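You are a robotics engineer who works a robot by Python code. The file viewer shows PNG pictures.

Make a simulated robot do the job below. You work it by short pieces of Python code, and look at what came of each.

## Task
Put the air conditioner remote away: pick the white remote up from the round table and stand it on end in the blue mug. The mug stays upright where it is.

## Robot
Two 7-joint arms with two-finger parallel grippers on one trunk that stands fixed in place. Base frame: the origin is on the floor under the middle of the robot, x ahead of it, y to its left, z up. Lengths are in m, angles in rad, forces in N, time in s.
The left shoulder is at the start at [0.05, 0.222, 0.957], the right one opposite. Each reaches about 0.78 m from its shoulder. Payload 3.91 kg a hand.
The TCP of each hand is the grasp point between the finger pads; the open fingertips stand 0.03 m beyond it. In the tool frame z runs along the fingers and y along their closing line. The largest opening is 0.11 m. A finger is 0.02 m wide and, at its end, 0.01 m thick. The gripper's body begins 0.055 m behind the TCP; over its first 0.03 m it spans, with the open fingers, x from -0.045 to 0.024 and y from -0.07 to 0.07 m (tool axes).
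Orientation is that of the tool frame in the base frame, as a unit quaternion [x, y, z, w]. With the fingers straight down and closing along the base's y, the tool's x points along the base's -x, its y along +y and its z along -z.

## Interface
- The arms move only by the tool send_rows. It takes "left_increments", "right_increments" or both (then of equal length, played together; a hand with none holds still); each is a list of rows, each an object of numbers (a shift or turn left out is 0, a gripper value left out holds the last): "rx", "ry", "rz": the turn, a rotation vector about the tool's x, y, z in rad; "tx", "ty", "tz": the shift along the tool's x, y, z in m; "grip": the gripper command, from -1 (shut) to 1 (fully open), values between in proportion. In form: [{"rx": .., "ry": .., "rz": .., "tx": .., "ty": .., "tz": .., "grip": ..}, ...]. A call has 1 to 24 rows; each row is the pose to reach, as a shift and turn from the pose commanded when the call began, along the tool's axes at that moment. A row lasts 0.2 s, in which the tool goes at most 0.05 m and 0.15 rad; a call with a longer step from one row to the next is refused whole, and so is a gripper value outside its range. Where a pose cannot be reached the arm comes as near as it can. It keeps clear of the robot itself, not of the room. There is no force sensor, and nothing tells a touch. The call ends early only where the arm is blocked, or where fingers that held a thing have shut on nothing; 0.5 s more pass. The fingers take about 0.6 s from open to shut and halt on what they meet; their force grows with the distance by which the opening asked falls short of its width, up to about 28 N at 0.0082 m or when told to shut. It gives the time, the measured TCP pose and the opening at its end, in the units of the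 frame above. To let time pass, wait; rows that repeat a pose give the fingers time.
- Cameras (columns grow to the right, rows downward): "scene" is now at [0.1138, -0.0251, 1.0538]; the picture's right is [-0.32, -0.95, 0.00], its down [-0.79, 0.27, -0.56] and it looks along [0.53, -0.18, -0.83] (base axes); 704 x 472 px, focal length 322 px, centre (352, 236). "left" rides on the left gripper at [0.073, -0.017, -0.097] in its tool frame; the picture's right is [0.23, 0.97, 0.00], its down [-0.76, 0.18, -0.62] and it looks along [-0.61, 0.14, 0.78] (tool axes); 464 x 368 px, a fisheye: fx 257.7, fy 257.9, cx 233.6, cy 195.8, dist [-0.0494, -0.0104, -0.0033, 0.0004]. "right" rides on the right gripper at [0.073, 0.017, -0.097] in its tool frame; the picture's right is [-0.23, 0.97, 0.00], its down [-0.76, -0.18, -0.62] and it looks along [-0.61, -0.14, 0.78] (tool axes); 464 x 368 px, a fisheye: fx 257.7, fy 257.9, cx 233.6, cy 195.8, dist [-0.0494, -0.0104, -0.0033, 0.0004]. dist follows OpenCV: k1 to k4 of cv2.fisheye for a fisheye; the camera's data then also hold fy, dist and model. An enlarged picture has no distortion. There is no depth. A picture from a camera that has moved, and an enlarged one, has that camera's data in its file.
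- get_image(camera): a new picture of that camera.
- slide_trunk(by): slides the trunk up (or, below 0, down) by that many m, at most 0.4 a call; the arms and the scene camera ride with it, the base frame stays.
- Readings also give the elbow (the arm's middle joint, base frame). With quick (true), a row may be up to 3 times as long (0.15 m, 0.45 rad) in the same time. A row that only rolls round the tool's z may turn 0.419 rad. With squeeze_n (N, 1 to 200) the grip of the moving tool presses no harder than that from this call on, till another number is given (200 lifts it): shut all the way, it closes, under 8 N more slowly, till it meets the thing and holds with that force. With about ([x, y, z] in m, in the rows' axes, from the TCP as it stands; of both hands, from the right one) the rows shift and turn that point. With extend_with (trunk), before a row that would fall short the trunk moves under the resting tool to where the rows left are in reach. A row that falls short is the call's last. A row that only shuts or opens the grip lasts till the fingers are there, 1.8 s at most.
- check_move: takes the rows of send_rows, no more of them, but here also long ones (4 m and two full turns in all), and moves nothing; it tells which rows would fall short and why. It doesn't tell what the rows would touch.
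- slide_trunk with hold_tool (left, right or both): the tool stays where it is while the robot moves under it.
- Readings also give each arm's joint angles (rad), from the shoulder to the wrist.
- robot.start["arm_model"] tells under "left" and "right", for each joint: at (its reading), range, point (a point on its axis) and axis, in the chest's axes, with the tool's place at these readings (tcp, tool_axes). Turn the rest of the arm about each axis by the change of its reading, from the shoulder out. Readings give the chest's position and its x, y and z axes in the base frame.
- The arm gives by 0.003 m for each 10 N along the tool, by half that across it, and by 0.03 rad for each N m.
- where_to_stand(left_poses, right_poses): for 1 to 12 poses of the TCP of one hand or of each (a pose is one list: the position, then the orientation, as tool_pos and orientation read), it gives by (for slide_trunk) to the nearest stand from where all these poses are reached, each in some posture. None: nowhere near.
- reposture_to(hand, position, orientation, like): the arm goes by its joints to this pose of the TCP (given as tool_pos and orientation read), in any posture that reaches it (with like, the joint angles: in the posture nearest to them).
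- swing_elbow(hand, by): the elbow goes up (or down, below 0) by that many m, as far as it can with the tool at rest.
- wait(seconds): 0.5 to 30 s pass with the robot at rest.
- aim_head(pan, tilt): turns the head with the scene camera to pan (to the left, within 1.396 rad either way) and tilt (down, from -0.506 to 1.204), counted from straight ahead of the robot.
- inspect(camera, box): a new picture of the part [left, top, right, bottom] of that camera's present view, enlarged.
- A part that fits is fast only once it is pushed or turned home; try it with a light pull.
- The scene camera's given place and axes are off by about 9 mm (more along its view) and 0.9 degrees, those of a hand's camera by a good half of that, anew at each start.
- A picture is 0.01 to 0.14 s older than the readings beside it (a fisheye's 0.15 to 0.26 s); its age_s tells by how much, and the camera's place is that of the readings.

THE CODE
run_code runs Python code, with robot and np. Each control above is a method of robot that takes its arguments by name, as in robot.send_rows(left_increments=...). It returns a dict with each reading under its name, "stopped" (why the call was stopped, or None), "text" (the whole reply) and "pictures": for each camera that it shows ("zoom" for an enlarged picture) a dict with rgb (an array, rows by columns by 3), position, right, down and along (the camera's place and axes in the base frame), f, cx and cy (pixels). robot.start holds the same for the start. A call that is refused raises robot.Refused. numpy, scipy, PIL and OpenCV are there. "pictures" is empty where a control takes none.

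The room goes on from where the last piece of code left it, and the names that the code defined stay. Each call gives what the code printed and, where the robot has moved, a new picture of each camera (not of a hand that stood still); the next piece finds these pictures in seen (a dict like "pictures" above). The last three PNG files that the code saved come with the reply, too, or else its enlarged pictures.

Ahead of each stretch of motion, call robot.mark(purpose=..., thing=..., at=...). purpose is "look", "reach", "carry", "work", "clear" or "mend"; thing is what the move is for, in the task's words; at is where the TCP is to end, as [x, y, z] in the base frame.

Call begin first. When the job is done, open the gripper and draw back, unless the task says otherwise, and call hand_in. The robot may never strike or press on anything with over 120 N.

Request:
begin()

```text
The code runs in /workdir/runs/start0.
t: 0.0
left_tool_pos: [0.4966, -0.0177, 0.9131]
left_orientation: [0.0, 1.0, 0.0, 0.0]
left_opening: 0.1098
left_joint angles: [1.752, 0.028, -1.33, 1.051, -1.531, 1.873, -2.091]
left_elbow: [0.3415, 0.213, 1.0168]
right_tool_pos: [0.3207, -0.4007, 0.9064]
right_orientation: [0.001, 1.0, 0.0, 0.0]
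right_opening: 0.1101
right_joint angles: [0.066, 1.773, 0.288, 1.988, 1.908, -1.803, 0.48]
right_elbow: [0.0639, -0.5143, 1.0228]
trunk travel left (down, up): [-0.199, 0.284]
chest position: [-0.0009, -0.0001, 0.9575]
chest axes: [[1.0, 0.0002, 0.0], [-0.0002, 1.0, 0.0], [0.0, 0.0, 1.0]]
head pan, tilt: [-0.328, 0.981]
at 0 s; pictures: scene, right, left
```

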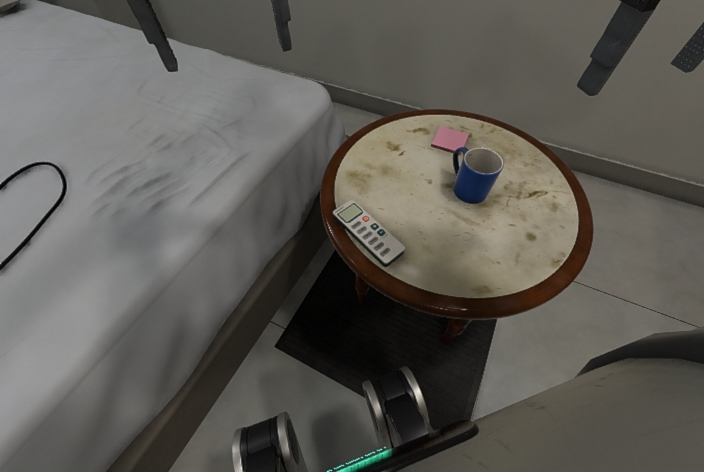

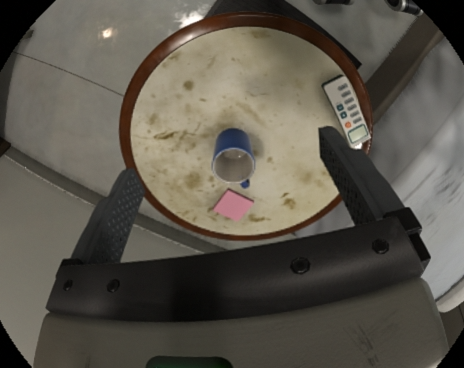

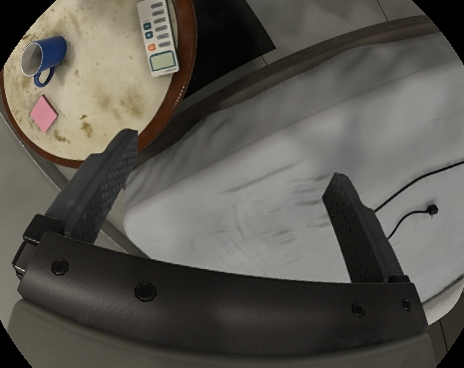

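```python
import cv2
from PIL import Image
S=robot.start
print(S.keys())
for k,p in S['pictures'].items():
    print(k,{a:b for a,b in p.items() if a!='rgb'})
print(S['arm_model'])
z1=robot.inspect(camera='scene',box=[310,180,430,280])['pictures']['zoom']
z2=robot.inspect(camera='scene',box=[420,120,530,220])['pictures']['zoom']
z3=robot.inspect(camera='right',box=[300,65,390,155])['pictures']['zoom']
for z in (z1,z2,z3): print({a:b for a,b in z.items() if a!='rgb'}, z['rgb'].shape)
```

```text
dict_keys(['stopped', 'text', 't', 'left_tool_pos', 'left_orientation', 'left_opening', 'left_joint angles', 'left_elbow', 'right_tool_pos', 'right_orientation', 'right_opening', 'right_joint angles', 'right_elbow', 'trunk travel left (down, up)', 'chest position', 'chest axes', 'head pan, tilt', 'pictures', 'arm_model'])
scene {'position': array([ 0.1138, -0.0251,  1.0538]), 'right': array([-0.3217, -0.9469,  0.    ]), 'down': array([-0.7865,  0.2672, -0.5569]), 'along': array([ 0.5273, -0.1791, -0.8306]), 'f': 321.7, 'cx': 352.0, 'cy': 236.0, 'age_s': 0.036}
right {'position': array([ 0.2492, -0.3825,  1.003 ]), 'right': array([0.2293, 0.9733, 0.0013]), 'down': array([ 0.7609, -0.1801,  0.6234]), 'along': array([ 0.607 , -0.1419, -0.7819]), 'f': 257.7, 'cx': 233.6, 'cy': 195.8, 'fy': 257.9, 'dist': array([-0.0494, -0.0104, -0.0033,  0.0004]), 'model': 'fisheye', 'age_s': 0.201}
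left {'position': array([ 0.4223, -0.0337,  1.0095]), 'right': array([-2.277e-01,  9.737e-01, -6.000e-04]), 'down': array([0.7609, 0.1782, 0.6239]), 'along': array([ 0.6077,  0.1416, -0.7814]), 'f': 257.7, 'cx': 233.6, 'cy': 195.8, 'fy': 257.9, 'dist': array([-0.0494, -0.0104, -0.0033,  0.0004]), 'model': 'fisheye', 'age_s': 0.244}
{'left': {'at': [1.75301, 0.0274, -1.33012, 1.05016, -1.53083, 1.87309, -2.09038], 'range': [[-1.15192, 2.96706], [-0.40143, 2.56563], [-2.56563, 2.56563], [0.03491, 2.51327], [-2.86234, 2.86234], [-2.00713, 2.00713], [-3.00197, 3.00197]], 'point': [[0.05, 0.1578, 0.0], [0.05, 0.2222, 0.0], [0.1378, 0.2247, 0.0162], [0.3422, 0.211, 0.0587], [0.4032, 0.1447, 0.0869], [0.496, -0.0175, 0.1452], [0.496, -0.0175, 0.0902]], 'axis': [[0.0, -1.0, 0.0], [-0.1812, 0.0, 0.9834], [-0.9831, -0.0274, -0.1811], [0.1824, -0.2383, -0.9539], [-0.4742, 0.8286, -0.2977], [0.8679, 0.4967, 0.0], [0.0, 0.0, 1.0]], 'slides': [False, False, False, False, False, False, False], 'tcp': [0.496, -0.0175, -0.0448], 'tool_axes': [[-1.0, -0.0003, 0.0], [-0.0003, 1.0, 0.0], [0.0, 0.0, -1.0]]}, 'right': {'at': [0.06562, 1.7736, 0.28798, 1.98828, 1.90747, -1.80275, 0.48066], 'range': [[-1.15192, 2.96706], [-0.40143, 2.56563], [-2.56563, 2.56563], [0.03491, 2.51327], [-2.86234, 2.86234], [-2.00713, 2.00713], [-3.00197, 3.00197]], 'point': [[0.05, -0.1578, 0.0], [0.05, -0.2222, 0.0], [0.0488, -0.3097, 0.0179], [0.0648, -0.5126, 0.0666], [0.1518, -0.4886, 0.0943], [0.3208, -0.4006, 0.1393], [0.3208, -0.4006, 0.0843]], 'axis': [[0.0, -1.0, 0.0], [-0.9978, 0.0, -0.0656], [-0.0132, -0.9795, 0.201], [-0.3451, 0.1932, 0.9185], [0.8633, 0.4494, 0.2298], [0.4617, -0.887, 0.0003], [0.0001, -0.0003, -1.0]], 'slides': [False, False, False, False, False, False, False], 'tcp': [0.3208, -0.4007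, -0.0507], 'tool_axes': [[-1.0, 0.0008, -0.0001], [0.0008, 1.0, -0.0003], [0.0001, -0.0003, -1.0]]}}
{'position': array([ 0.1138, -0.0251,  1.0538]), 'right': array([-0.3217, -0.9469,  0.    ]), 'down': array([-0.7865,  0.2672, -0.5569]), 'along': array([ 0.5273, -0.1791, -0.8306]), 'f': 1518.5, 'cx': 267.0, 'cy': 264.3, 'age_s': 0.036} (472, 704, 3)
{'position': array([ 0.1138, -0.0251,  1.0538]), 'right': array([-0.3217, -0.9469,  0.    ]), 'down': array([-0.7865,  0.2672, -0.5569]), 'along': array([ 0.5273, -0.1791, -0.8306]), 'f': 1518.5, 'cx': -228.6, 'cy': 547.5, 'age_s': 0.036} (472, 704, 3)
{'position': array([ 0.2492, -0.3825,  1.003 ]), 'right': array([0.2293, 0.9733, 0.0013]), 'down': array([ 0.7609, -0.1801,  0.6234]), 'along': array([ 0.607 , -0.1419, -0.7819]), 'f': 827.4, 'cx': -221.1, 'cy': 585.8, 'age_s': 0.201} (464, 464, 3)
at 0 s; pictures: 002_zoom.png, 003_zoom.png, 004_zoom.png
```

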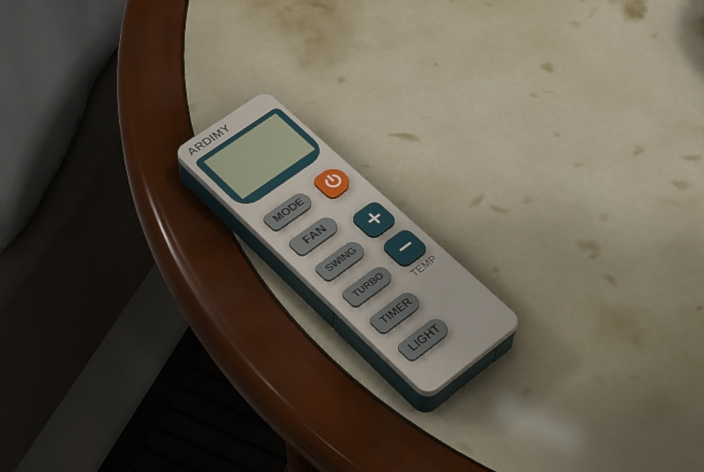

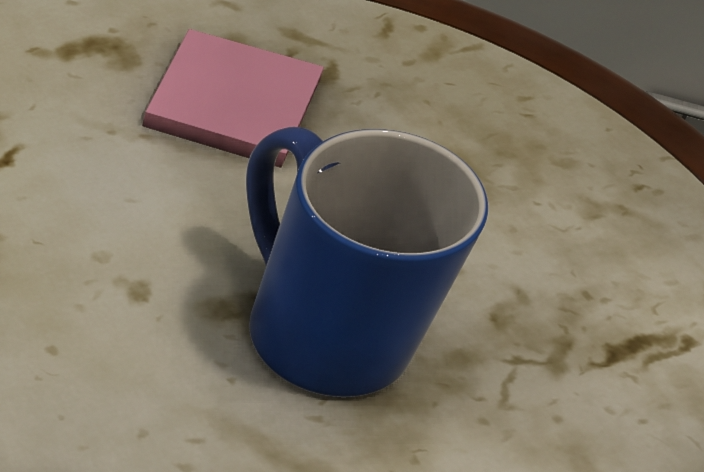

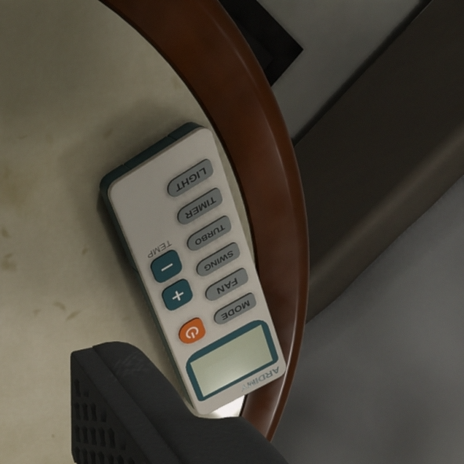

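```python
z4=robot.inspect(camera='left',box=[115,0,200,85])['pictures']['zoom']
z5=robot.inspect(camera='right',box=[185,125,285,225])['pictures']['zoom']
z6=robot.inspect(camera='left',box=[5,30,100,140])['pictures']['zoom']
for z in (z4,z5,z6): print({a:b for a,b in z.items() if a!='rgb'}, z['rgb'].shape)
```

```text
{'position': array([ 0.4223, -0.0337,  1.0095]), 'right': array([-2.277e-01,  9.737e-01, -6.000e-04]), 'down': array([0.7609, 0.1782, 0.6239]), 'along': array([ 0.6077,  0.1416, -0.7814]), 'f': 663.2, 'cx': 513.0, 'cy': 773.1, 'age_s': 0.244} (464, 464, 3)
{'position': array([ 0.2492, -0.3825,  1.003 ]), 'right': array([0.2293, 0.9733, 0.0013]), 'down': array([ 0.7609, -0.1801,  0.6234]), 'along': array([ 0.607 , -0.1419, -0.7819]), 'f': 1143.3, 'cx': 225.4, 'cy': 329.9, 'age_s': 0.201} (464, 464, 3)
{'position': array([ 0.4223, -0.0337,  1.0095]), 'right': array([-2.277e-01,  9.737e-01, -6.000e-04]), 'down': array([0.7609, 0.1782, 0.6239]), 'along': array([ 0.6077,  0.1416, -0.7814]), 'f': 244.6, 'cx': 524.4, 'cy': 524.4, 'age_s': 0.244} (464, 464, 3)
at 0 s; pictures: 005_zoom.png, 006_zoom.png, 007_zoom.png
```

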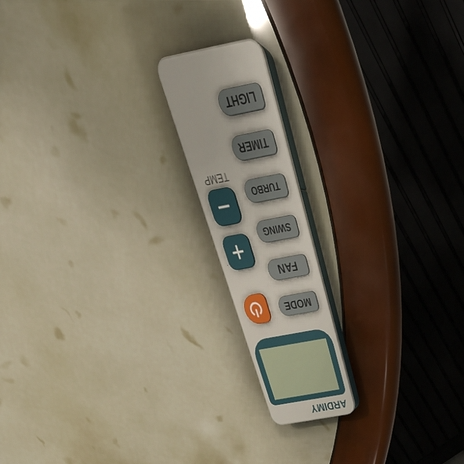

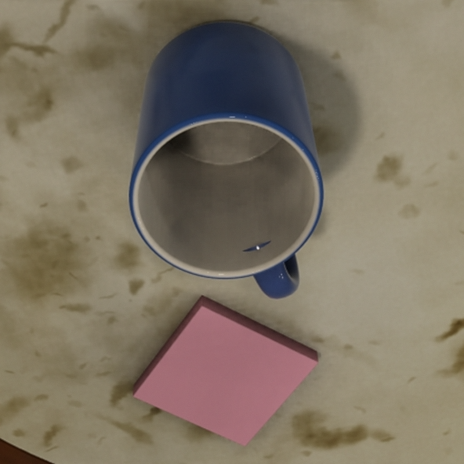

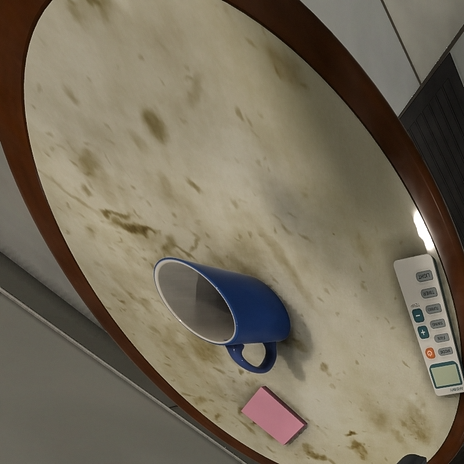

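```python
def ray(p,u,v):
    if p.get('model')=='fisheye':
        K=np.array([[p['f'],0,p['cx']],[0,p['fy'],p['cy']],[0,0,1]])
        x,y=cv2.fisheye.undistortPoints(np.array([[[u,v]]],float),K,np.array(p['dist'],float))[0,0]
    else:
        x=(u-p['cx'])/p['f'];y=(v-p['cy'])/p['f']
    d=x*p['right']+y*p['down']+p['along']
    return np.array(p['position']),d/np.linalg.norm(d)
def tri(*obs):
    A=np.zeros((3,3));b=np.zeros(3);R=[ray(*o) for o in obs]
    for o,d in R:
        M=np.eye(3)-np.outer(d,d);A+=M;b+=M@o
    X=np.linalg.solve(A,b)
    return X,[np.linalg.norm(np.cross(X-o,d)) for o,d in R]
def onz(p,u,v,z):
    o,d=ray(p,u,v);return o+d*(z-o[2])/d[2]
def proj(p,X):
    d=np.array(X)-p['position'];c=np.array([d@p['right'],d@p['down'],d@p['along']])
    if p.get('model')=='fisheye':
        K=np.array([[p['f'],0,p['cx']],[0,p['fy'],p['cy']],[0,0,1]])
        return cv2.fisheye.distortPoints(np.array([[c[:2]/c[2]]]),K,np.array(p['dist'],float))[0,0]
    return np.array([p['cx']+p['f']*c[0]/c[2],p['cy']+p['f']*c[1]/c[2]])
np.set_printoptions(precision=4,suppress=True)
F={'power':[(z1,332.5,181),(z3,192,333),(z4,256,309.5)],
'plus':[(z1,374,218),(z3,177.5,295.5),(z4,238,252)],
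'minus':[(z1,405,246.5),(z3,167,267.5),(z4,223.5,206.5)],
'light':[(z1,423,337.5),(z3,191,179),(z4,241,100)],
'BR':[(z1,522,321),(z3,103,186),(z4,156,58)],
'BL':[(z1,425,397),(z3,208,124),(z4,261,37)],
'TL':[(z1,174,148),(z3,288,373),(z4,356,412)],
'TR':[(z1,267,90),(z3,198,419),(z4,275,426)],
'note1':[(z2,191,29),(z5,245,445),(z6,283,444)],
'note2':[(z2,323,66),(z5,133,395),(z6,241,411)],
'note3':[(z2,144,111),(z5,318,361),(z6,305,424)],
}
for k,o in F.items():
    X,e=tri(*o);print(k,X,np.array(e),'|',tri(o[1],o[2])[0],tri(o[0],o[1])[0],tri(o[0],o[2])[0])
```

```text
power [ 0.4908 -0.1821  0.5148] [0.0021 0.0037 0.0026] | [ 0.4915 -0.1814  0.5158] [ 0.4921 -0.183   0.5145] [ 0.4892 -0.1819  0.5138]
plus [ 0.4649 -0.1921  0.5156] [0.0017 0.0036 0.0029] | [ 0.4655 -0.1914  0.5161] [ 0.4666 -0.1931  0.515 ] [ 0.4628 -0.1913  0.5162]
minus [ 0.4461 -0.1992  0.5166] [0.0017 0.0039 0.0031] | [ 0.4466 -0.1986  0.5174] [ 0.4481 -0.2002  0.5153] [ 0.4437 -0.1983  0.5175]
light [ 0.4003 -0.1889  0.5172] [0.0014 0.0039 0.0037] | [ 0.4008 -0.1882  0.5171] [ 0.4025 -0.1901  0.5157] [ 0.3976 -0.1873  0.5199]
BR [ 0.395  -0.2328  0.513 ] [0.0009 0.0037 0.0045] | [ 0.3949 -0.2326  0.5115] [ 0.398  -0.2344  0.5105] [ 0.3919 -0.2291  0.5197]
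BL [ 0.3754 -0.1801  0.5138] [0.0013 0.0046 0.0047] | [ 0.3757 -0.1794  0.5132] [ 0.3783 -0.1816  0.5113] [ 0.3722 -0.1777  0.5188]
TL [ 0.534  -0.1199  0.5111] [0.0033 0.0034 0.0038] | [ 0.5353 -0.118   0.5101] [ 0.5337 -0.122   0.5132] [ 0.5325 -0.1197  0.5101]
TR [ 0.5552 -0.1722  0.5092] [0.003  0.0036 0.0027] | [ 0.5562 -0.171   0.5097] [ 0.555  -0.1736  0.5107] [ 0.5549 -0.1729  0.5057]
note1 [ 0.7197 -0.4808  0.5073] [0.0019 0.0024 0.0008] | [ 0.719  -0.4802  0.5097] [ 0.7227 -0.4819  0.5048] [ 0.7196 -0.4814  0.5056]
note2 [ 0.6666 -0.5349  0.5074] [0.0015 0.0017 0.001 ] | [ 0.6658 -0.5346  0.5093] [ 0.6706 -0.537   0.5034] [ 0.6649 -0.5333  0.5083]
note3 [ 0.6671 -0.426   0.5049] [0.0011 0.0024 0.0015] | [ 0.6666 -0.4258  0.5064] [ 0.6707 -0.4272  0.5021] [ 0.6647 -0.424   0.5063]
at 0 s; pictures: none, as the robot has not moved
```

```python
from scipy.optimize import least_squares
# outer edge of white lip
rim2=[(302,181),(312,154),(340,136),(385,130),(430,141),(465,165),(485,200),(478,230),(450,248),(400,254),(350,241),(315,211)]
rim5=[(134,195),(145,160),(180,129),(228,119),(275,130),(308,160),(320,197),(308,238),(272,267),(225,277),(178,265),(145,235)]
rim6=[(156,268),(163,259),(190,266),(220,292),(236,325),(230,342),(210,340),(180,318),(161,290)]
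def res(x,sets):
    r=[]
    for p,pts in sets:
        for u,v in pts:
            X=onz(p,u,v,x[2]);r.append(np.hypot(X[0]-x[0],X[1]-x[1])-x[3])
    return r
for sets in ([(z2,rim2),(z5,rim5),(z6,rim6)],[(z2,rim2),(z5,rim5)],[(z5,rim5),(z6,rim6)]):
    s=least_squares(res,[.52,-.45,.6,.04],args=(sets,));print(s.x,np.std(s.fun))
# table spots
print(tri((z2,136,291),(z5,388,168)))
print(tri((z2,102,257),(z5,409,210)))
print(tri((z2,143,124),(z5,318,352)))
# mug base
for zt in (0.49,0.495,0.5):
    print(zt,[onz(z2,u,v,zt)[:2] for u,v in [(252,340),(280,377),(340,398),(390,386)]],onz(z5,228,20,zt))
z7=robot.inspect(camera='scene',box=[440,135,520,215])['pictures']['zoom']
z8=robot.inspect(camera='scene',box=[328,193,410,273])['pictures']['zoom']
```

```text
[ 0.4951 -0.439   0.5958  0.0387] 0.0022863632324113432
[ 0.4999 -0.4413  0.5908  0.0391] 0.001485555126197994
[ 0.4947 -0.4384  0.5988  0.0384] 0.00226305385492178
(array([ 0.5603, -0.3699,  0.4917]), [np.float64(0.001310319324317813), np.float64(0.0013103193243178342)])
(array([ 0.5863, -0.3629,  0.4936]), [np.float64(0.0018022643766601894), np.float64(0.0018022643766600318)])
(array([ 0.6685, -0.4266,  0.4959]), [np.float64(0.0020304360657611518), np.float64(0.0020304360657614298)])
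0.49 [array([ 0.5121, -0.4102]), array([ 0.4866, -0.4114]), array([ 0.4658, -0.4321]), array([ 0.4646, -0.4587])] [ 0.4657 -0.4315  0.49  ]
0.495 [array([ 0.5085, -0.4067]), array([ 0.4833, -0.408 ]), array([ 0.4626, -0.4285]), array([ 0.4614, -0.4549])] [ 0.4636 -0.431   0.495 ]
0.5 [array([ 0.505 , -0.4033]), array([ 0.48  , -0.4045]), array([ 0.4595, -0.4248]), array([ 0.4583, -0.451 ])] [ 0.4615 -0.4306  0.5   ]
at 0 s; pictures: 008_zoom.png, 009_zoom.png
```

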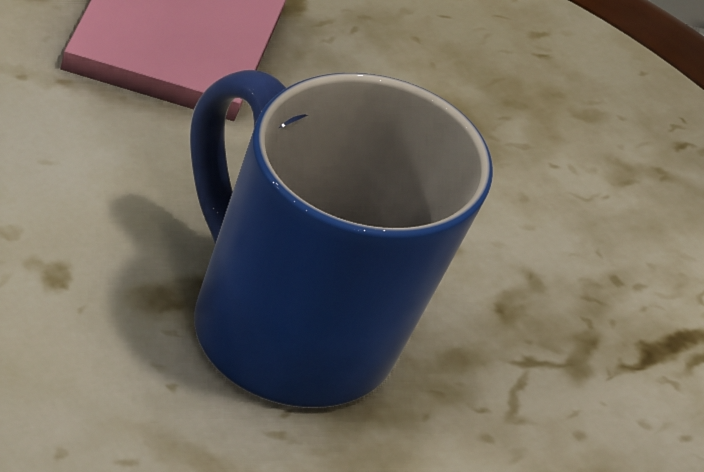

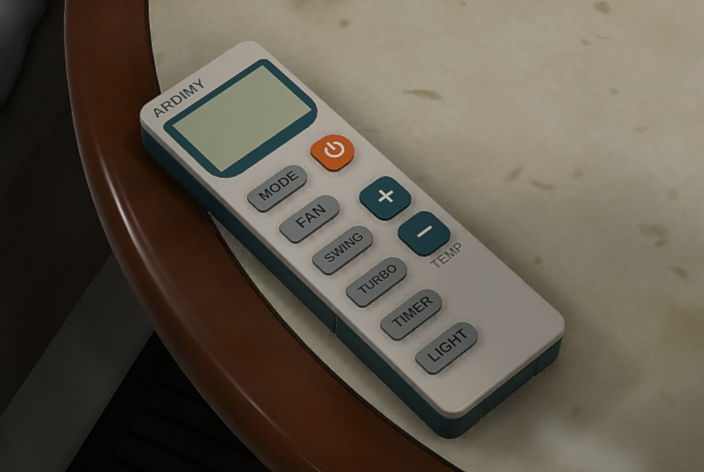

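```python
from scipy.spatial.transform import Rotation as Rot, Slerp
ez=np.array([0,0,1.])
def ori(yaw,pitch):
    # pitch 0: fingers down; >0 fingers swing forward along yaw direction
    u=np.array([np.cos(yaw),np.sin(yaw),0]);y=np.array([-u[1],u[0],0])
    z=-np.cos(pitch)*ez+np.sin(pitch)*u
    return Rot.from_matrix(np.c_[np.cross(y,z),y,z])
cmd=[np.array(S['right_tool_pos']),Rot.from_quat(S['right_orientation'])]
def rows(poses,grips=None):
    out=[]
    for i,(p,R) in enumerate(poses):
        t=cmd[1].inv().apply(np.array(p)-cmd[0]);r=(cmd[1].inv()*R).as_rotvec()
        d=dict(tx=t[0],ty=t[1],tz=t[2],rx=r[0],ry=r[1],rz=r[2])
        if grips is not None and grips[i] is not None:d['grip']=grips[i]
        out.append({k:float(v) for k,v in d.items()})
    return out
D=np.radians
yaw=D(20.8);u=np.array([np.cos(yaw),np.sin(yaw),0])
rc=np.array([0.465,-0.176,0.504]);mug=np.array([0.497,-0.439,0.595])
for th in (0,10,15,20):
  for yf in (-25,0):
    Rg=ori(yaw,-D(th));g=rc+0.048*u-Rg.apply([0,0,0.024])
    Rf=ori(D(yf),D(90-th));f=np.array([mug[0],mug[1],0.5+0.133])-Rf.apply([0,0,0.024])
    P=[(g-Rg.apply([0,0,.08]),Rg),(g,Rg),(g+[0,0,.08],Rg),(f+[0,0,.13],Rf),(f,Rf),(f-Rf.apply([0,0,.09]),Rf)]
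    print(th,yf,g,f,robot.check_move(right_increments=rows(P))['text'])
```

```text
0 -25 [ 0.5099 -0.159   0.528 ] [ 0.4752 -0.4289  0.633 ] right hand would fall short: row 1, 2, 3, 4, 5, 6 (row 1: joint 1, 2 at its end (1 is at the shoulder); short by 0.109 m and 0.105 rad; another posture of the arm reaches the last pose; with extend_with the robot looks for a place from which the rows are in reach)
0 0 [ 0.5099 -0.159   0.528 ] [ 0.473 -0.439  0.633] right hand would fall short: row 1, 2, 3, 4, 5, 6 (row 1: joint 1, 2 at its end (1 is at the shoulder); short by 0.109 m and 0.105 rad; another posture of the arm reaches the last pose; with extend_with the robot looks for a place from which the rows are in reach)
10 -25 [ 0.5138 -0.1575  0.5276] [ 0.4756 -0.429   0.6372] right hand would fall short: row 1, 2, 3, 4, 5, 6 (row 1: joint 1, 2 at its end (1 is at the shoulder); short by 0.142 m and 0.122 rad; another posture of the arm reaches the last pose; with extend_with the robot looks for a place from which the rows are in reach)
10 0 [ 0.5138 -0.1575  0.5276] [ 0.4734 -0.439   0.6372] right hand would fall short: row 1, 2, 3, 4 (row 1: joint 1, 2 at its end (1 is at the shoulder); short by 0.142 m and 0.122 rad; another posture of the arm reaches the last pose; with extend_with the robot looks for a place from which the rows are in reach)
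15 -25 [ 0.5157 -0.1567  0.5272] [ 0.476  -0.4292  0.6392] right hand would fall short: row 1, 2, 3, 4, 5, 6 (row 1: joint 1, 2 at its end (1 is at the shoulder); short by 0.159 m and 0.175 rad; another posture of the arm reaches the last pose; with extend_with the robot looks for a place from which the rows are in reach)
15 0 [ 0.5157 -0.1567  0.5272] [ 0.4738 -0.439   0.6392] right hand would fall short: row 1, 2, 3, 4 (row 1: joint 1, 2 at its end (1 is at the shoulder); short by 0.159 m and 0.175 rad; another posture of the arm reaches the last pose; with extend_with the robot looks for a place from which the rows are in reach)
20 -25 [ 0.5175 -0.156   0.5266] [ 0.4766 -0.4295  0.6412] right hand would fall short: row 1, 2, 3, 4, 5, 6 (row 1: joint 1, 2 at its end (1 is at the shoulder); short by 0.175 m and 0.192 rad; another posture of the arm reaches the last pose; with extend_with the robot looks for a place from which the rows are in reach)
20 0 [ 0.5175 -0.156   0.5266] [ 0.4744 -0.439   0.6412] right hand would fall short: row 1, 2, 3, 4 (row 1: joint 1, 2 at its end (1 is at the shoulder); short by 0.175 m and 0.192 rad; another posture of the arm reaches the last pose; with extend_with the robot looks for a place from which the rows are in reach)
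at 0 s; pictures: scene
```

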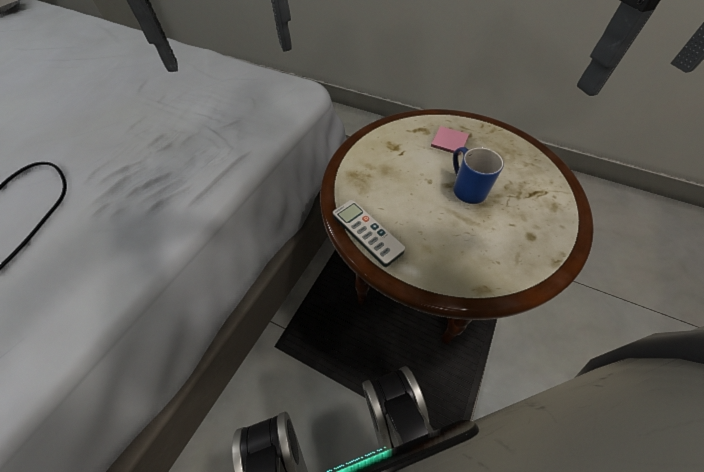

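```python
AM=S['arm_model']
def fk(q,h='right',dz=0,full=False):
    m=AM[h];R=np.eye(3);t=np.zeros(3);pts=[]
    for i in range(7):
        a=np.array(m['axis'][i]);a=a/np.linalg.norm(a);p=np.array(m['point'][i])
        pts.append(R@p+t)
        Ri=Rot.from_rotvec(a*(q[i]-m['at'][i])).as_matrix()
        t=t+R@(p-Ri@p);R=R@Ri
    c=np.array(S['chest position'])+[0,0,dz]
    P=R@np.array(m['tcp'])+t+c;Rt=R@np.array(m['tool_axes']).T
    return (P,Rt,np.array(pts)+c) if full else (P,Rt)
lo,hi=np.array(AM['right']['range']).T
def ik(p,R,q0,dz=0,h='right',w=1e-3,mar=0.03):
    Rm=R.as_matrix()
    def f(q):
        P,Rt=fk(q,h,dz)
        return np.r_[P-p,0.3*Rot.from_matrix(Rt@Rm.T).as_rotvec(),w*(q-q0)]
    s=least_squares(f,np.clip(q0,lo+mar+1e-3,hi-mar-1e-3),bounds=(lo+mar,hi-mar),max_nfev=60)
    return s.x,np.linalg.norm(s.fun[:6])
q0=np.array(S['right_joint angles'])
for dz in (0,-0.1,-0.19):
 for th in (0,10,20):
    yf=-20
    Rg=ori(yaw,-D(th));g=rc+0.048*u-Rg.apply([0,0,0.024])
    Rf=ori(D(yf),D(90-th));f=np.array([mug[0],mug[1],0.5+0.133])-Rf.apply([0,0,0.024])
    P=[(g-Rg.apply([0,0,.08]),Rg),(g,Rg),(f+[0,0,.13],Rf),(f,Rf)]
    q=q0;print(dz,th)
    for p,R in P:
        q,e=ik(p,R,q,dz);print('  ',q.round(2),round(e,4),fk(q,dz=dz,full=True)[2][3].round(2))
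    if dz==0: print(robot.where_to_stand(right_poses=[list(map(float,np.r_[p,R.as_quat()])) for p,R in P])['text'])
```

```text
0 0
   [-1.12  2.54  0.59  1.78  1.86 -0.69  0.52] 0.1081 [ 0.28 -0.38  1.05]
   [-1.12  2.54  0.45  1.83  1.8  -0.53  0.55] 0.1614 [ 0.28 -0.38  1.05]
   [-0.13  0.23  0.36  2.02 -0.02 -0.41  0.28] 0.0 [ 0.03 -0.3   0.67]
   [-0.13  0.11  0.37  1.62 -0.07  0.04  0.22] 0.0 [ 0.03 -0.26  0.66]
by: -0.1
0 10
   [-1.12  2.54  0.62  1.72  1.99 -0.84  0.41] 0.1409 [ 0.28 -0.38  1.05]
   [-1.12  2.54  0.48  1.79  1.95 -0.66  0.43] 0.1809 [ 0.28 -0.38  1.05]
   [-0.2   0.68  0.17  2.09 -0.16 -0.73  0.86] 0.0 [ 0.02 -0.41  0.73]
   [-0.2   0.34  0.2   1.74 -0.46 -0.31  0.84] 0.0 [ 0.01 -0.32  0.68]
by: -0.1
0 20
   [-1.12  2.54  0.64  1.68  2.07 -0.96  0.34] 0.1779 [ 0.28 -0.38  1.05]
   [-1.12  2.54  0.5   1.76  2.04 -0.8   0.36] 0.204 [ 0.28 -0.38  1.05]
   [-1.12  1.67  0.64  2.12 -0.1  -0.94  1.86] 0.0 [ 0.09 -0.52  0.96]
   [-1.12  2.28  0.    1.94 -0.31 -1.09  2.78] 0.0409 [ 0.23 -0.45  1.02]
by: None
-0.1 0
   [-1.12  2.54  0.8   1.69  1.92 -0.97  0.49] 0.0568 [ 0.28 -0.38  0.95]
   [-1.12  2.54  0.62  1.76  1.87 -0.74  0.51] 0.0963 [ 0.28 -0.38  0.95]
   [-1.06  1.57  0.69  2.2  -0.4  -1.04  1.91] 0.0 [ 0.07 -0.52  0.85]
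   [-1.12  2.29  0.    1.99 -0.43 -1.5   2.79] 0.0169 [ 0.23 -0.45  0.92]
-0.1 10
   [-1.12  2.54  0.82  1.63  2.02 -1.1   0.4 ] 0.0942 [ 0.28 -0.38  0.96]
   [-1.12  2.54  0.65  1.72  1.99 -0.89  0.42] 0.1201 [ 0.28 -0.38  0.95]
   [-0.95  1.53  0.75  2.23 -0.04 -0.97  1.64] 0.0 [ 0.06 -0.52  0.85]
   [-1.12  1.97  0.27  2.03 -0.44 -1.21  2.43] 0.0 [ 0.17 -0.49  0.89]
-0.1 20
   [-1.12  2.54  0.82  1.58  2.09 -1.22  0.35] 0.1342 [ 0.28 -0.38  0.96]
   [-1.12  2.54  0.67  1.68  2.07 -1.03  0.36] 0.1467 [ 0.28 -0.38  0.95]
   [-0.91  1.54  0.84  2.21  0.33 -0.99  1.39] 0.0 [ 0.06 -0.52  0.85]
   [-1.12  1.77  0.5   2.07 -0.21 -0.97  2.06] 0.0 [ 0.12 -0.51  0.87]
-0.19 0
   [-1.12  2.54  1.04  1.59  1.94 -1.27  0.47] 0.0294 [ 0.28 -0.38  0.87]
   [-1.12  2.54  0.83  1.68  1.92 -1.    0.48] 0.0528 [ 0.28 -0.38  0.87]
   [-0.92  1.5   0.93  2.26 -0.01 -0.98  1.53] 0.0 [ 0.05 -0.52  0.75]
   [-1.12  1.67  0.58  2.14 -0.53 -1.12  2.1 ] 0.0 [ 0.09 -0.52  0.77]
-0.19 10
   [-1.12  2.54  1.03  1.53  2.02 -1.37  0.4 ] 0.0693 [ 0.28 -0.38  0.87]
   [-1.12  2.54  0.84  1.63  2.02 -1.14  0.41] 0.0799 [ 0.28 -0.38  0.87]
   [-0.89  1.52  1.03  2.24  0.35 -1.03  1.31] 0.0 [ 0.06 -0.52  0.76]
   [-1.12  1.59  0.74  2.19 -0.21 -0.99  1.83] 0.0 [ 0.07 -0.52  0.76]
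-0.19 20
   [-1.12  2.54  1.02  1.49  2.08 -1.46  0.36] 0.1103 [ 0.28 -0.38  0.87]
   [-1.12  2.54  0.84  1.6   2.09 -1.27  0.37] 0.1087 [ 0.28 -0.38  0.87]
   [-0.85  1.57  1.11  2.18  0.67 -1.11  1.13] 0.0 [ 0.07 -0.52  0.77]
   [-1.1   1.57  0.87  2.19  0.16 -0.95  1.55] 0.0 [ 0.07 -0.52  0.76]
at 0 s; pictures: scene
```

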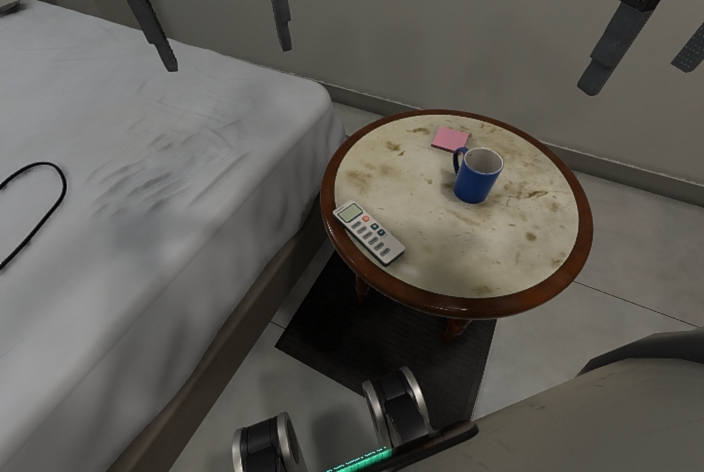

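```python
qs=np.array([1.1,0.3,1.2,0.9,1.6,-1.5,0.8])
def swivel(p,R,dz):
    out=[]
    for q3 in np.arange(0,2.51,0.3):
        best=None
        for s5,s6,s7 in ((1.6,-1.3,1.4),(0,-1,1.5),(-1.6,1.3,-1.4)):
            qq=np.array([1.0,0.2,q3,0.8,s5,s6,s7]);Rm=R.as_matrix()
            def f(q):
                P,Rt=fk(q,'right',dz)
                return np.r_[P-p,0.3*Rot.from_matrix(Rt@Rm.T).as_rotvec(),0.1*(q[2]-q3)]
            s=least_squares(f,qq,bounds=(lo+.02,hi-.02),max_nfev=60)
            if np.linalg.norm(s.fun)<1e-3: out.append(s.x);break
    return out
for dz,th in ((0,0),(-0.05,0),(-0.1,0),(-0.1,10),(-0.15,15)):
    Rg=ori(yaw,-D(th));g=rc+0.048*u-Rg.apply([0,0,0.024])
    print(dz,th)
    for q in swivel(g,Rg,dz): print('  ',q.round(2),fk(q,dz=dz,full=True)[2][3].round(2))
```

```text
0 0
   [ 0.56 -0.14 -0.    1.08 -0.12 -1.64 -0.3 ] [ 0.22 -0.18  0.72]
   [ 0.58 -0.31  0.3   1.08 -0.42 -1.59 -0.47] [ 0.22 -0.14  0.73]
-0.05 0
   [ 0.57 -0.15 -0.    1.23 -0.13 -1.8  -0.31] [ 0.23 -0.18  0.67]
   [ 0.6  -0.35  0.3   1.23 -0.46 -1.74 -0.51] [ 0.22 -0.13  0.69]
-0.1 0
   [ 0.62 -0.17 -0.    1.33 -0.14 -1.95 -0.32] [ 0.24 -0.17  0.63]
   [ 0.65 -0.38  0.3   1.33 -0.5  -1.88 -0.55] [ 0.23 -0.12  0.65]
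-0.1 10
   [ 0.77 -0.34  0.3   1.09 -0.55 -1.95 -0.48] [ 0.26 -0.13  0.67]
-0.15 15
at 0 s; pictures: none, as the robot has not moved
```

```python
def swivel(p,R,dz,q3s=np.arange(-2.4,0.1,0.3)):
    out=[]
    for q3 in q3s:
        for s5,s6,s7 in ((-q3*0.9,-1.3,-q3*0.5),(0,-1,1.5),(-1.6,1.3,-1.4)):
            qq=np.array([0.8,0.3,q3,1.0,s5,s6,s7]);Rm=R.as_matrix()
            def f(q):
                P,Rt=fk(q,'right',dz)
                return np.r_[P-p,0.3*Rot.from_matrix(Rt@Rm.T).as_rotvec(),0.1*(q[2]-q3)]
            s=least_squares(f,qq,bounds=(lo+.02,hi-.02),max_nfev=60)
            if np.linalg.norm(s.fun)<1e-3: out.append(s.x);break
    return out
for dz,th in ((0,0),(0,5),(-0.05,10),(-0.1,10),(-0.1,15),(-0.15,20)):
    Rg=ori(yaw,-D(th));g=rc+0.048*u-Rg.apply([0,0,0.024])
    print(dz,th)
    for q in swivel(g,Rg,dz): print('  ',q.round(2),fk(q,dz=dz,full=True)[2][3].round(2))
    Rf=ori(D(-20),D(90-th));f=np.array([mug[0],mug[1],0.5+0.133])-Rf.apply([0,0,0.024])
    for q in swivel(f,Rf,dz,(-1.2,-.9,-.6,-.3)): print('   F',q.round(2),fk(q,dz=dz,full=True)[2][3].round(2))
```

```text
0 0
   [ 1.48  0.25 -2.4   1.08  1.97 -0.79  0.35] [ 0.34 -0.28  0.92]
   [ 1.35  0.34 -2.1   1.08  1.67 -0.94  0.4 ] [ 0.33 -0.31  0.89]
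   [ 1.21  0.4  -1.8   1.08  1.43 -1.09  0.39] [ 0.31 -0.32  0.85]
   [ 1.06  0.41 -1.5   1.08  1.21 -1.23  0.35] [ 0.29 -0.32  0.82]
   [ 0.91  0.38 -1.2   1.08  0.99 -1.36  0.28] [ 0.28 -0.31  0.79]
   [ 0.77  0.3  -0.9   1.08  0.75 -1.48  0.18] [ 0.26 -0.3   0.76]
   [ 0.66  0.19 -0.6   1.08  0.48 -1.58  0.05] [ 0.24 -0.27  0.73]
   [ 0.58  0.03 -0.3   1.08  0.19 -1.63 -0.12] [ 0.23 -0.23  0.72]
   [ 0.56 -0.14 -0.    1.08 -0.12 -1.64 -0.3 ] [ 0.22 -0.18  0.72]
   F [ 0.37  1.11 -1.2   1.62 -1.01 -1.12  2.34] [ 0.11 -0.48  0.82]
   F [ 0.16  1.05 -0.9   1.62 -1.08 -1.02  2.27] [ 0.09 -0.47  0.8 ]
   F [-0.02  0.95 -0.6   1.62 -1.17 -0.88  2.19] [ 0.06 -0.46  0.77]
   F [-0.16  0.76 -0.3   1.62 -1.3  -0.68  2.09] [ 0.03 -0.42  0.74]
0 5
   [ 1.44  0.19 -2.4   0.95  2.08 -0.91  0.24] [ 0.34 -0.26  0.91]
   [ 1.33  0.27 -2.1   0.95  1.77 -1.04  0.3 ] [ 0.33 -0.29  0.88]
   [ 1.21  0.32 -1.8   0.95  1.51 -1.18  0.31] [ 0.32 -0.3   0.85]
   [ 1.07  0.33 -1.5   0.95  1.26 -1.31  0.28] [ 0.3  -0.3   0.82]
   [ 0.94  0.3  -1.2   0.94  1.02 -1.43  0.23] [ 0.29 -0.29  0.79]
   [ 0.82  0.24 -0.9   0.94  0.76 -1.54  0.14] [ 0.27 -0.28  0.77]
   [ 0.72  0.14 -0.6   0.94  0.48 -1.62  0.02] [ 0.26 -0.25  0.75]
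   [ 0.66  0.   -0.3   0.94  0.17 -1.67 -0.12] [ 0.25 -0.22  0.73]
   [ 0.64 -0.15  0.    0.94 -0.14 -1.67 -0.28] [ 0.24 -0.18  0.73]
   F [ 0.39  1.16 -1.2   1.69 -0.89 -1.06  2.27] [ 0.11 -0.49  0.83]
   F [ 0.17  1.1  -0.9   1.69 -0.94 -0.97  2.19] [ 0.09 -0.48  0.81]
   F [-0.02  1.   -0.6   1.69 -1.01 -0.85  2.08] [ 0.06 -0.47  0.79]
   F [-0.17  0.81 -0.3   1.69 -1.08 -0.67  1.93] [ 0.03 -0.43  0.75]
-0.05 10
   [ 1.55  0.18 -2.4   0.97  2.16 -1.07  0.21] [ 0.34 -0.26  0.89]
   [ 1.44  0.27 -2.1   0.97  1.86 -1.2   0.28] [ 0.34 -0.29  0.86]
   [ 1.3   0.32 -1.8   0.97  1.59 -1.34  0.3 ] [ 0.33 -0.3   0.83]
   [ 1.17  0.33 -1.5   0.97  1.34 -1.47  0.29] [ 0.31 -0.3   0.8 ]
   [ 1.03  0.3  -1.2   0.97  1.08 -1.6   0.24] [ 0.3  -0.29  0.76]
   [ 0.91  0.23 -0.9   0.97  0.81 -1.72  0.16] [ 0.29 -0.28  0.74]
   [ 0.81  0.13 -0.6   0.97  0.51 -1.81  0.04] [ 0.28 -0.25  0.71]
   [ 0.74 -0.01 -0.3   0.97  0.18 -1.86 -0.11] [ 0.26 -0.21  0.7 ]
   [ 0.72 -0.16 -0.    0.97 -0.17 -1.86 -0.28] [ 0.26 -0.17  0.7 ]
   F [ 0.49  1.31 -1.2   1.9  -0.64 -1.02  2.1 ] [ 0.1  -0.51  0.83]
   F [ 0.24  1.27 -0.9   1.9  -0.65 -0.97  2.03] [ 0.09 -0.5   0.81]
   F [ 0.01  1.19 -0.6   1.9  -0.67 -0.9   1.91] [ 0.07 -0.49  0.79]
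   F [-0.17  1.02 -0.3   1.9  -0.66 -0.78  1.71] [ 0.04 -0.47  0.75]
-0.1 10
   [ 1.68  0.22 -2.4   1.09  2.18 -1.11  0.25] [ 0.34 -0.27  0.88]
   [ 1.55  0.32 -2.1   1.09  1.88 -1.26  0.33] [ 0.34 -0.3   0.84]
   [ 1.41  0.38 -1.8   1.09  1.63 -1.41  0.36] [ 0.33 -0.31  0.81]
   [ 1.25  0.39 -1.5   1.09  1.39 -1.56  0.35] [ 0.32 -0.32  0.77]
   [ 1.1   0.36 -1.2   1.09  1.15 -1.7   0.3 ] [ 0.31 -0.31  0.73]
   [ 0.96  0.28 -0.9   1.09  0.88 -1.83  0.22] [ 0.29 -0.29  0.7 ]
   [ 0.85  0.16 -0.6   1.09  0.56 -1.94  0.08] [ 0.28 -0.26  0.67]
   F [ 0.59  1.41 -1.2   2.03 -0.51 -1.02  2.01] [ 0.09 -0.51  0.81]
   F [ 0.32  1.39 -0.9   2.03 -0.51 -0.99  1.96] [ 0.08 -0.51  0.79]
   F [ 0.06  1.33 -0.6   2.03 -0.51 -0.95  1.87] [ 0.07 -0.51  0.78]
   F [-0.15  1.19 -0.3   2.03 -0.49 -0.88  1.7 ] [ 0.05 -0.5   0.74]
-0.1 15
   [ 1.63  0.16 -2.4   0.95  2.24 -1.24  0.18] [ 0.35 -0.26  0.86]
   [ 1.52  0.25 -2.1   0.95  1.94 -1.36  0.25] [ 0.34 -0.28  0.83]
   [ 1.39  0.3  -1.8   0.95  1.67 -1.5   0.28] [ 0.33 -0.29  0.8 ]
   [ 1.26  0.31 -1.5   0.95  1.42 -1.63  0.28] [ 0.33 -0.29  0.77]
   [ 1.13  0.28 -1.2   0.95  1.15 -1.76  0.24] [ 0.32 -0.29  0.74]
   [ 1.01  0.21 -0.9   0.95  0.87 -1.88  0.17] [ 0.3  -0.27  0.71]
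   [ 0.91  0.11 -0.6   0.95  0.54 -1.97  0.05] [ 0.29 -0.24  0.69]
   F [ 0.64  1.44 -1.2   2.05 -0.35 -0.97  1.92] [ 0.09 -0.51  0.82]
   F [ 0.36  1.42 -0.9   2.05 -0.35 -0.95  1.87] [ 0.08 -0.51  0.8 ]
   F [ 0.1   1.37 -0.6   2.05 -0.34 -0.93  1.79] [ 0.07 -0.51  0.79]
   F [-0.12  1.25 -0.3   2.05 -0.32 -0.89  1.62] [ 0.06 -0.5   0.76]
-0.15 20
   [ 1.7   0.13 -2.4   0.89  2.31 -1.42  0.14] [ 0.35 -0.25  0.83]
   [ 1.6   0.21 -2.1   0.89  2.02 -1.53  0.21] [ 0.34 -0.27  0.81]
   [ 1.48  0.26 -1.8   0.89  1.75 -1.66  0.25] [ 0.34 -0.28  0.78]
   [ 1.35  0.27 -1.5   0.89  1.49 -1.78  0.26] [ 0.33 -0.28  0.74]
   [ 1.22  0.24 -1.2   0.89  1.21 -1.91  0.23] [ 0.33 -0.28  0.71]
   F [ 0.83  1.53 -1.2   2.15 -0.   -0.94  1.68] [ 0.08 -0.52  0.79]
   F [ 0.54  1.53 -0.9   2.15  0.   -0.94  1.66] [ 0.07 -0.52  0.79]
   F [ 0.26  1.51 -0.6   2.15  0.01 -0.94  1.63] [ 0.07 -0.52  0.78]
   F [-0.01  1.46 -0.3   2.15  0.02 -0.94  1.57] [ 0.07 -0.52  0.77]
at 0 s; pictures: none, as the robot has not moved
```

```python
th=6
Rg=ori(yaw,-D(th));g=rc+0.048*u-Rg.apply([0,0,0.024])
pre=g+[0,0,0.075]
qp=swivel(pre,Rg,0,(-1.3,))[0];print(pre,qp)
L=fk(S['left_joint angles'],'left',full=True)
for s in np.linspace(0,1,11):
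    P,Rt,pts=fk(q0+(qp-q0)*s,full=True)
    print(round(s,1),P.round(3),Rt[:,2].round(2),'wrist',pts[5].round(2),'elb',pts[3].round(2),round(np.linalg.norm(pts[5]-[0.497,-0.08,0.883]),3))
```

```text
[ 0.5122 -0.1581  0.6029] [ 1.0951  0.404  -1.3     1.1426  1.1805 -1.5531  0.3384]
0.0 [ 0.32  -0.401  0.907] [ 0.  0. -1.] wrist [ 0.32 -0.4   1.1 ] elb [ 0.06 -0.51  1.02] 0.424
0.1 [ 0.335 -0.421  0.871] [ 0.01  0.11 -0.99] wrist [ 0.33 -0.44  1.06] elb [ 0.06 -0.52  0.98] 0.435
0.2 [ 0.352 -0.428  0.828] [ 0.01  0.21 -0.98] wrist [ 0.35 -0.47  1.01] elb [ 0.07 -0.52  0.94] 0.435
0.3 [ 0.371 -0.422  0.781] [-0.    0.28 -0.96] wrist [ 0.37 -0.48  0.96] elb [ 0.09 -0.51  0.9 ] 0.422
0.4 [ 0.392 -0.401  0.736] [-0.03  0.33 -0.94] wrist [ 0.4  -0.46  0.91] elb [ 0.12 -0.5   0.87] 0.398
0.5 [ 0.413 -0.368  0.694] [-0.08  0.36 -0.93] wrist [ 0.43 -0.44  0.87] elb [ 0.14 -0.48  0.84] 0.363
0.6 [ 0.434 -0.327  0.659] [-0.12  0.35 -0.93] wrist [ 0.46 -0.39  0.84] elb [ 0.18 -0.46  0.83] 0.319
0.7 [ 0.454 -0.282  0.632] [-0.16  0.3  -0.94] wrist [ 0.49 -0.34  0.81] elb [ 0.21 -0.43  0.82] 0.269
0.8 [ 0.473 -0.236  0.614] [-0.18  0.22 -0.96] wrist [ 0.51 -0.28  0.8 ] elb [ 0.24 -0.4   0.81] 0.216
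0.9 [ 0.491 -0.194  0.604] [-0.16  0.1  -0.98] wrist [ 0.52 -0.21  0.79] elb [ 0.28 -0.36  0.82] 0.165
1.0 [ 0.512 -0.158  0.603] [-0.1  -0.04 -0.99] wrist [ 0.53 -0.15  0.79] elb [ 0.3  -0.32  0.83] 0.12
at 0 s; pictures: none, as the robot has not moved
```

```python
robot.mark(purpose='reach',thing='white remote',at=[float(x) for x in g])
r=robot.reposture_to(hand='right',position=[float(x) for x in pre],orientation=[float(x) for x in Rg.as_quat()],like=[float(x) for x in qp])
print(r['text'])
cmd=[pre.copy(),Rg]
```

```text
t: 3.1
left_tool_pos: [0.4966, -0.0177, 0.913]
left_orientation: [0.0, 1.0, 0.0, 0.0]
left_opening: 0.1098
left_joint angles: [1.751, 0.028, -1.332, 1.052, -1.532, 1.871, -2.089]
left_elbow: [0.3422, 0.2132, 1.0149]
right_tool_pos: [0.5133, -0.1587, 0.6018]
right_orientation: [-0.181, 0.982, -0.01, -0.054]
right_opening: 0.1101
right_joint angles: [1.086, 0.401, -1.283, 1.141, 1.169, -1.564, 0.332]
right_elbow: [0.3018, -0.3218, 0.8333]
trunk travel left (down, up): [-0.199, 0.284]
chest position: [0.0007, -0.0009, 0.958]
chest axes: [[1.0, 0.0, 0.0], [0.0, 1.0, 0.0], [0.0, 0.0, 1.0]]
head pan, tilt: [-0.328, 0.981]
at 3 s; pictures: scene, right
```

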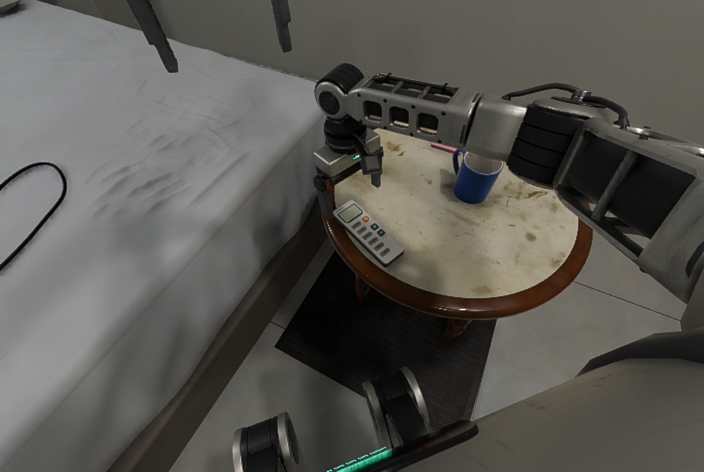

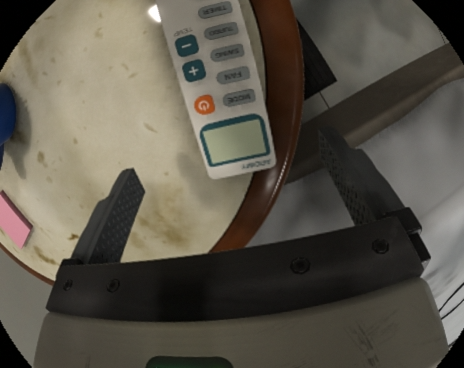

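```python
pr=seen['right'];ps=seen['scene'];r_pre=r
za=robot.inspect(camera='right',box=[145,5,325,185])['pictures']['zoom']
zb=robot.inspect(camera='scene',box=[300,150,420,270])['pictures']['zoom']
zc=robot.inspect(camera='right',box=[90,90,370,230])['pictures']['zoom']
for z in (za,zb,zc): print({a:b for a,b in z.items() if a!='rgb'})
for k in ('power','plus','minus','TL','TR'):
    print(k,proj(za,tri(*F[k])[0]))
Pm=np.array(r['right_tool_pos']);Rm=Rot.from_quat(r['right_orientation'])
for sy in (-1,1):
    for sx in (-1,1):
        X=Pm+Rm.apply([sx*0.01,sy*0.055,0.03]);print(sx,sy,X,proj(zc,X),proj(zb,X),proj(pr,X))
```

```text
{'position': array([ 0.4487, -0.1636,  0.7063]), 'right': array([-0.1374,  0.9902, -0.0244]), 'down': array([0.8342, 0.129 , 0.5361]), 'along': array([ 0.534 ,  0.0534, -0.8438]), 'f': 464.1, 'cx': 227.6, 'cy': 483.2, 'age_s': 0.179}
{'position': array([ 0.1138, -0.0251,  1.0547]), 'right': array([-0.3218, -0.9468,  0.    ]), 'down': array([-0.7864,  0.2673, -0.5569]), 'along': array([ 0.5273, -0.1792, -0.8306]), 'f': 1265.4, 'cx': 320.5, 'cy': 338.3, 'age_s': 0.047}
{'position': array([ 0.4487, -0.1636,  0.7063]), 'right': array([-0.1374,  0.9902, -0.0244]), 'down': array([0.8342, 0.129 , 0.5361]), 'along': array([ 0.534 ,  0.0534, -0.8438]), 'f': 345.2, 'cx': 239.7, 'cy': 293.7, 'age_s': 0.179}
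power [178.3306 306.0038]
plus [156.4441 228.1583]
minus [138.076  162.0343]
TL [306.983  422.3519]
TR [189.3401 445.8016]
-1 -1 [ 0.5391 -0.2077  0.5709] [125.9075 287.5496] [389.7063 119.6313] [151.971  191.3846]
1 -1 [ 0.5205 -0.2148  0.5731] [106.0321 251.5272] [415.5661 138.5629] [139.5311 166.0978]
-1 1 [ 0.4999 -0.1049  0.5709] [369.3144 240.4742] [221.1687 224.9098] [324.8196 158.3119]
1 1 [ 0.4813 -0.112   0.5731] [369.4224 195.9431] [245.8261 246.8427] [323.2126 128.2169]
at 3 s; pictures: 025_zoom.png, 026_zoom.png, 027_zoom.png
```

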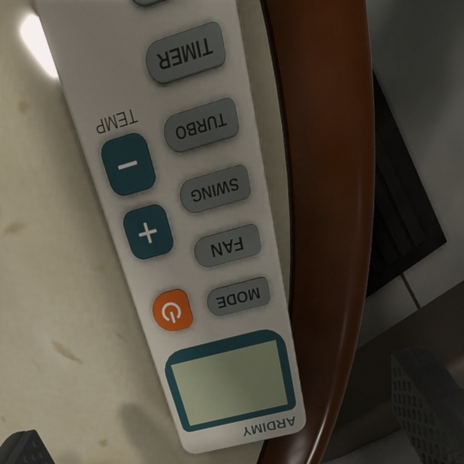

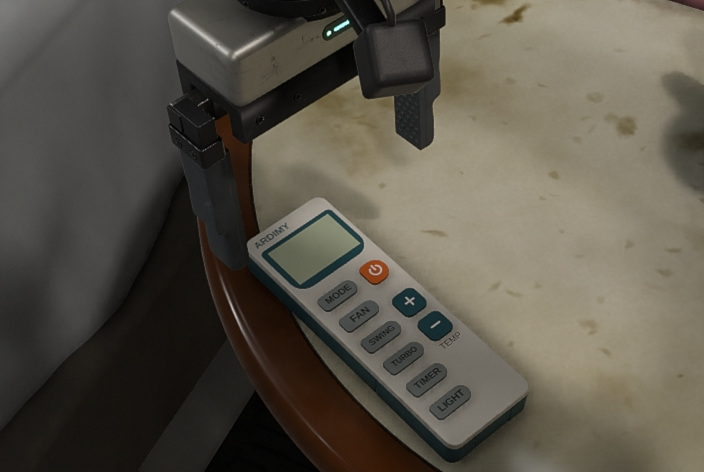

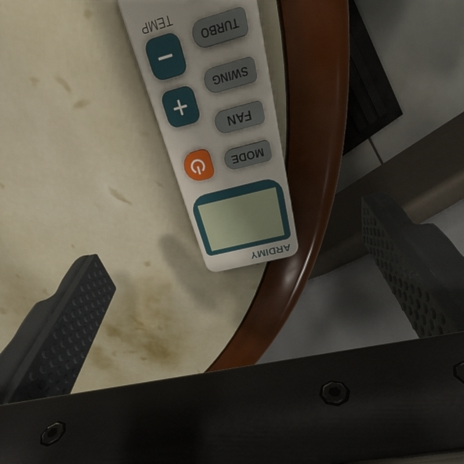

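```python
zd=robot.inspect(camera='right',box=[40,40,220,260])['pictures']['zoom']
ze=robot.inspect(camera='left',box=[60,20,170,130])['pictures']['zoom']
zf=robot.inspect(camera='scene',box=[370,160,470,240])['pictures']['zoom']
zg=robot.inspect(camera='left',box=[17,33,72,88])['pictures']['zoom']
for p in (z1,z2,z7,z8,zb,zf,ps,S['pictures']['scene']):p['cam']='scene'
for p in (z3,z5,za,zc,zd,pr,S['pictures']['right']):p['cam']='right'
for p in (z4,z6,ze,zg,S['pictures']['left']):p['cam']='left'
Image.fromarray(np.hstack([zd['rgb'],ze['rgb']])).save('a.png');Image.fromarray(zf['rgb']).save('b.png');Image.fromarray(zg['rgb']).save('c.png')
```

```text
at 3 s; pictures: a.png, b.png, c.png
```

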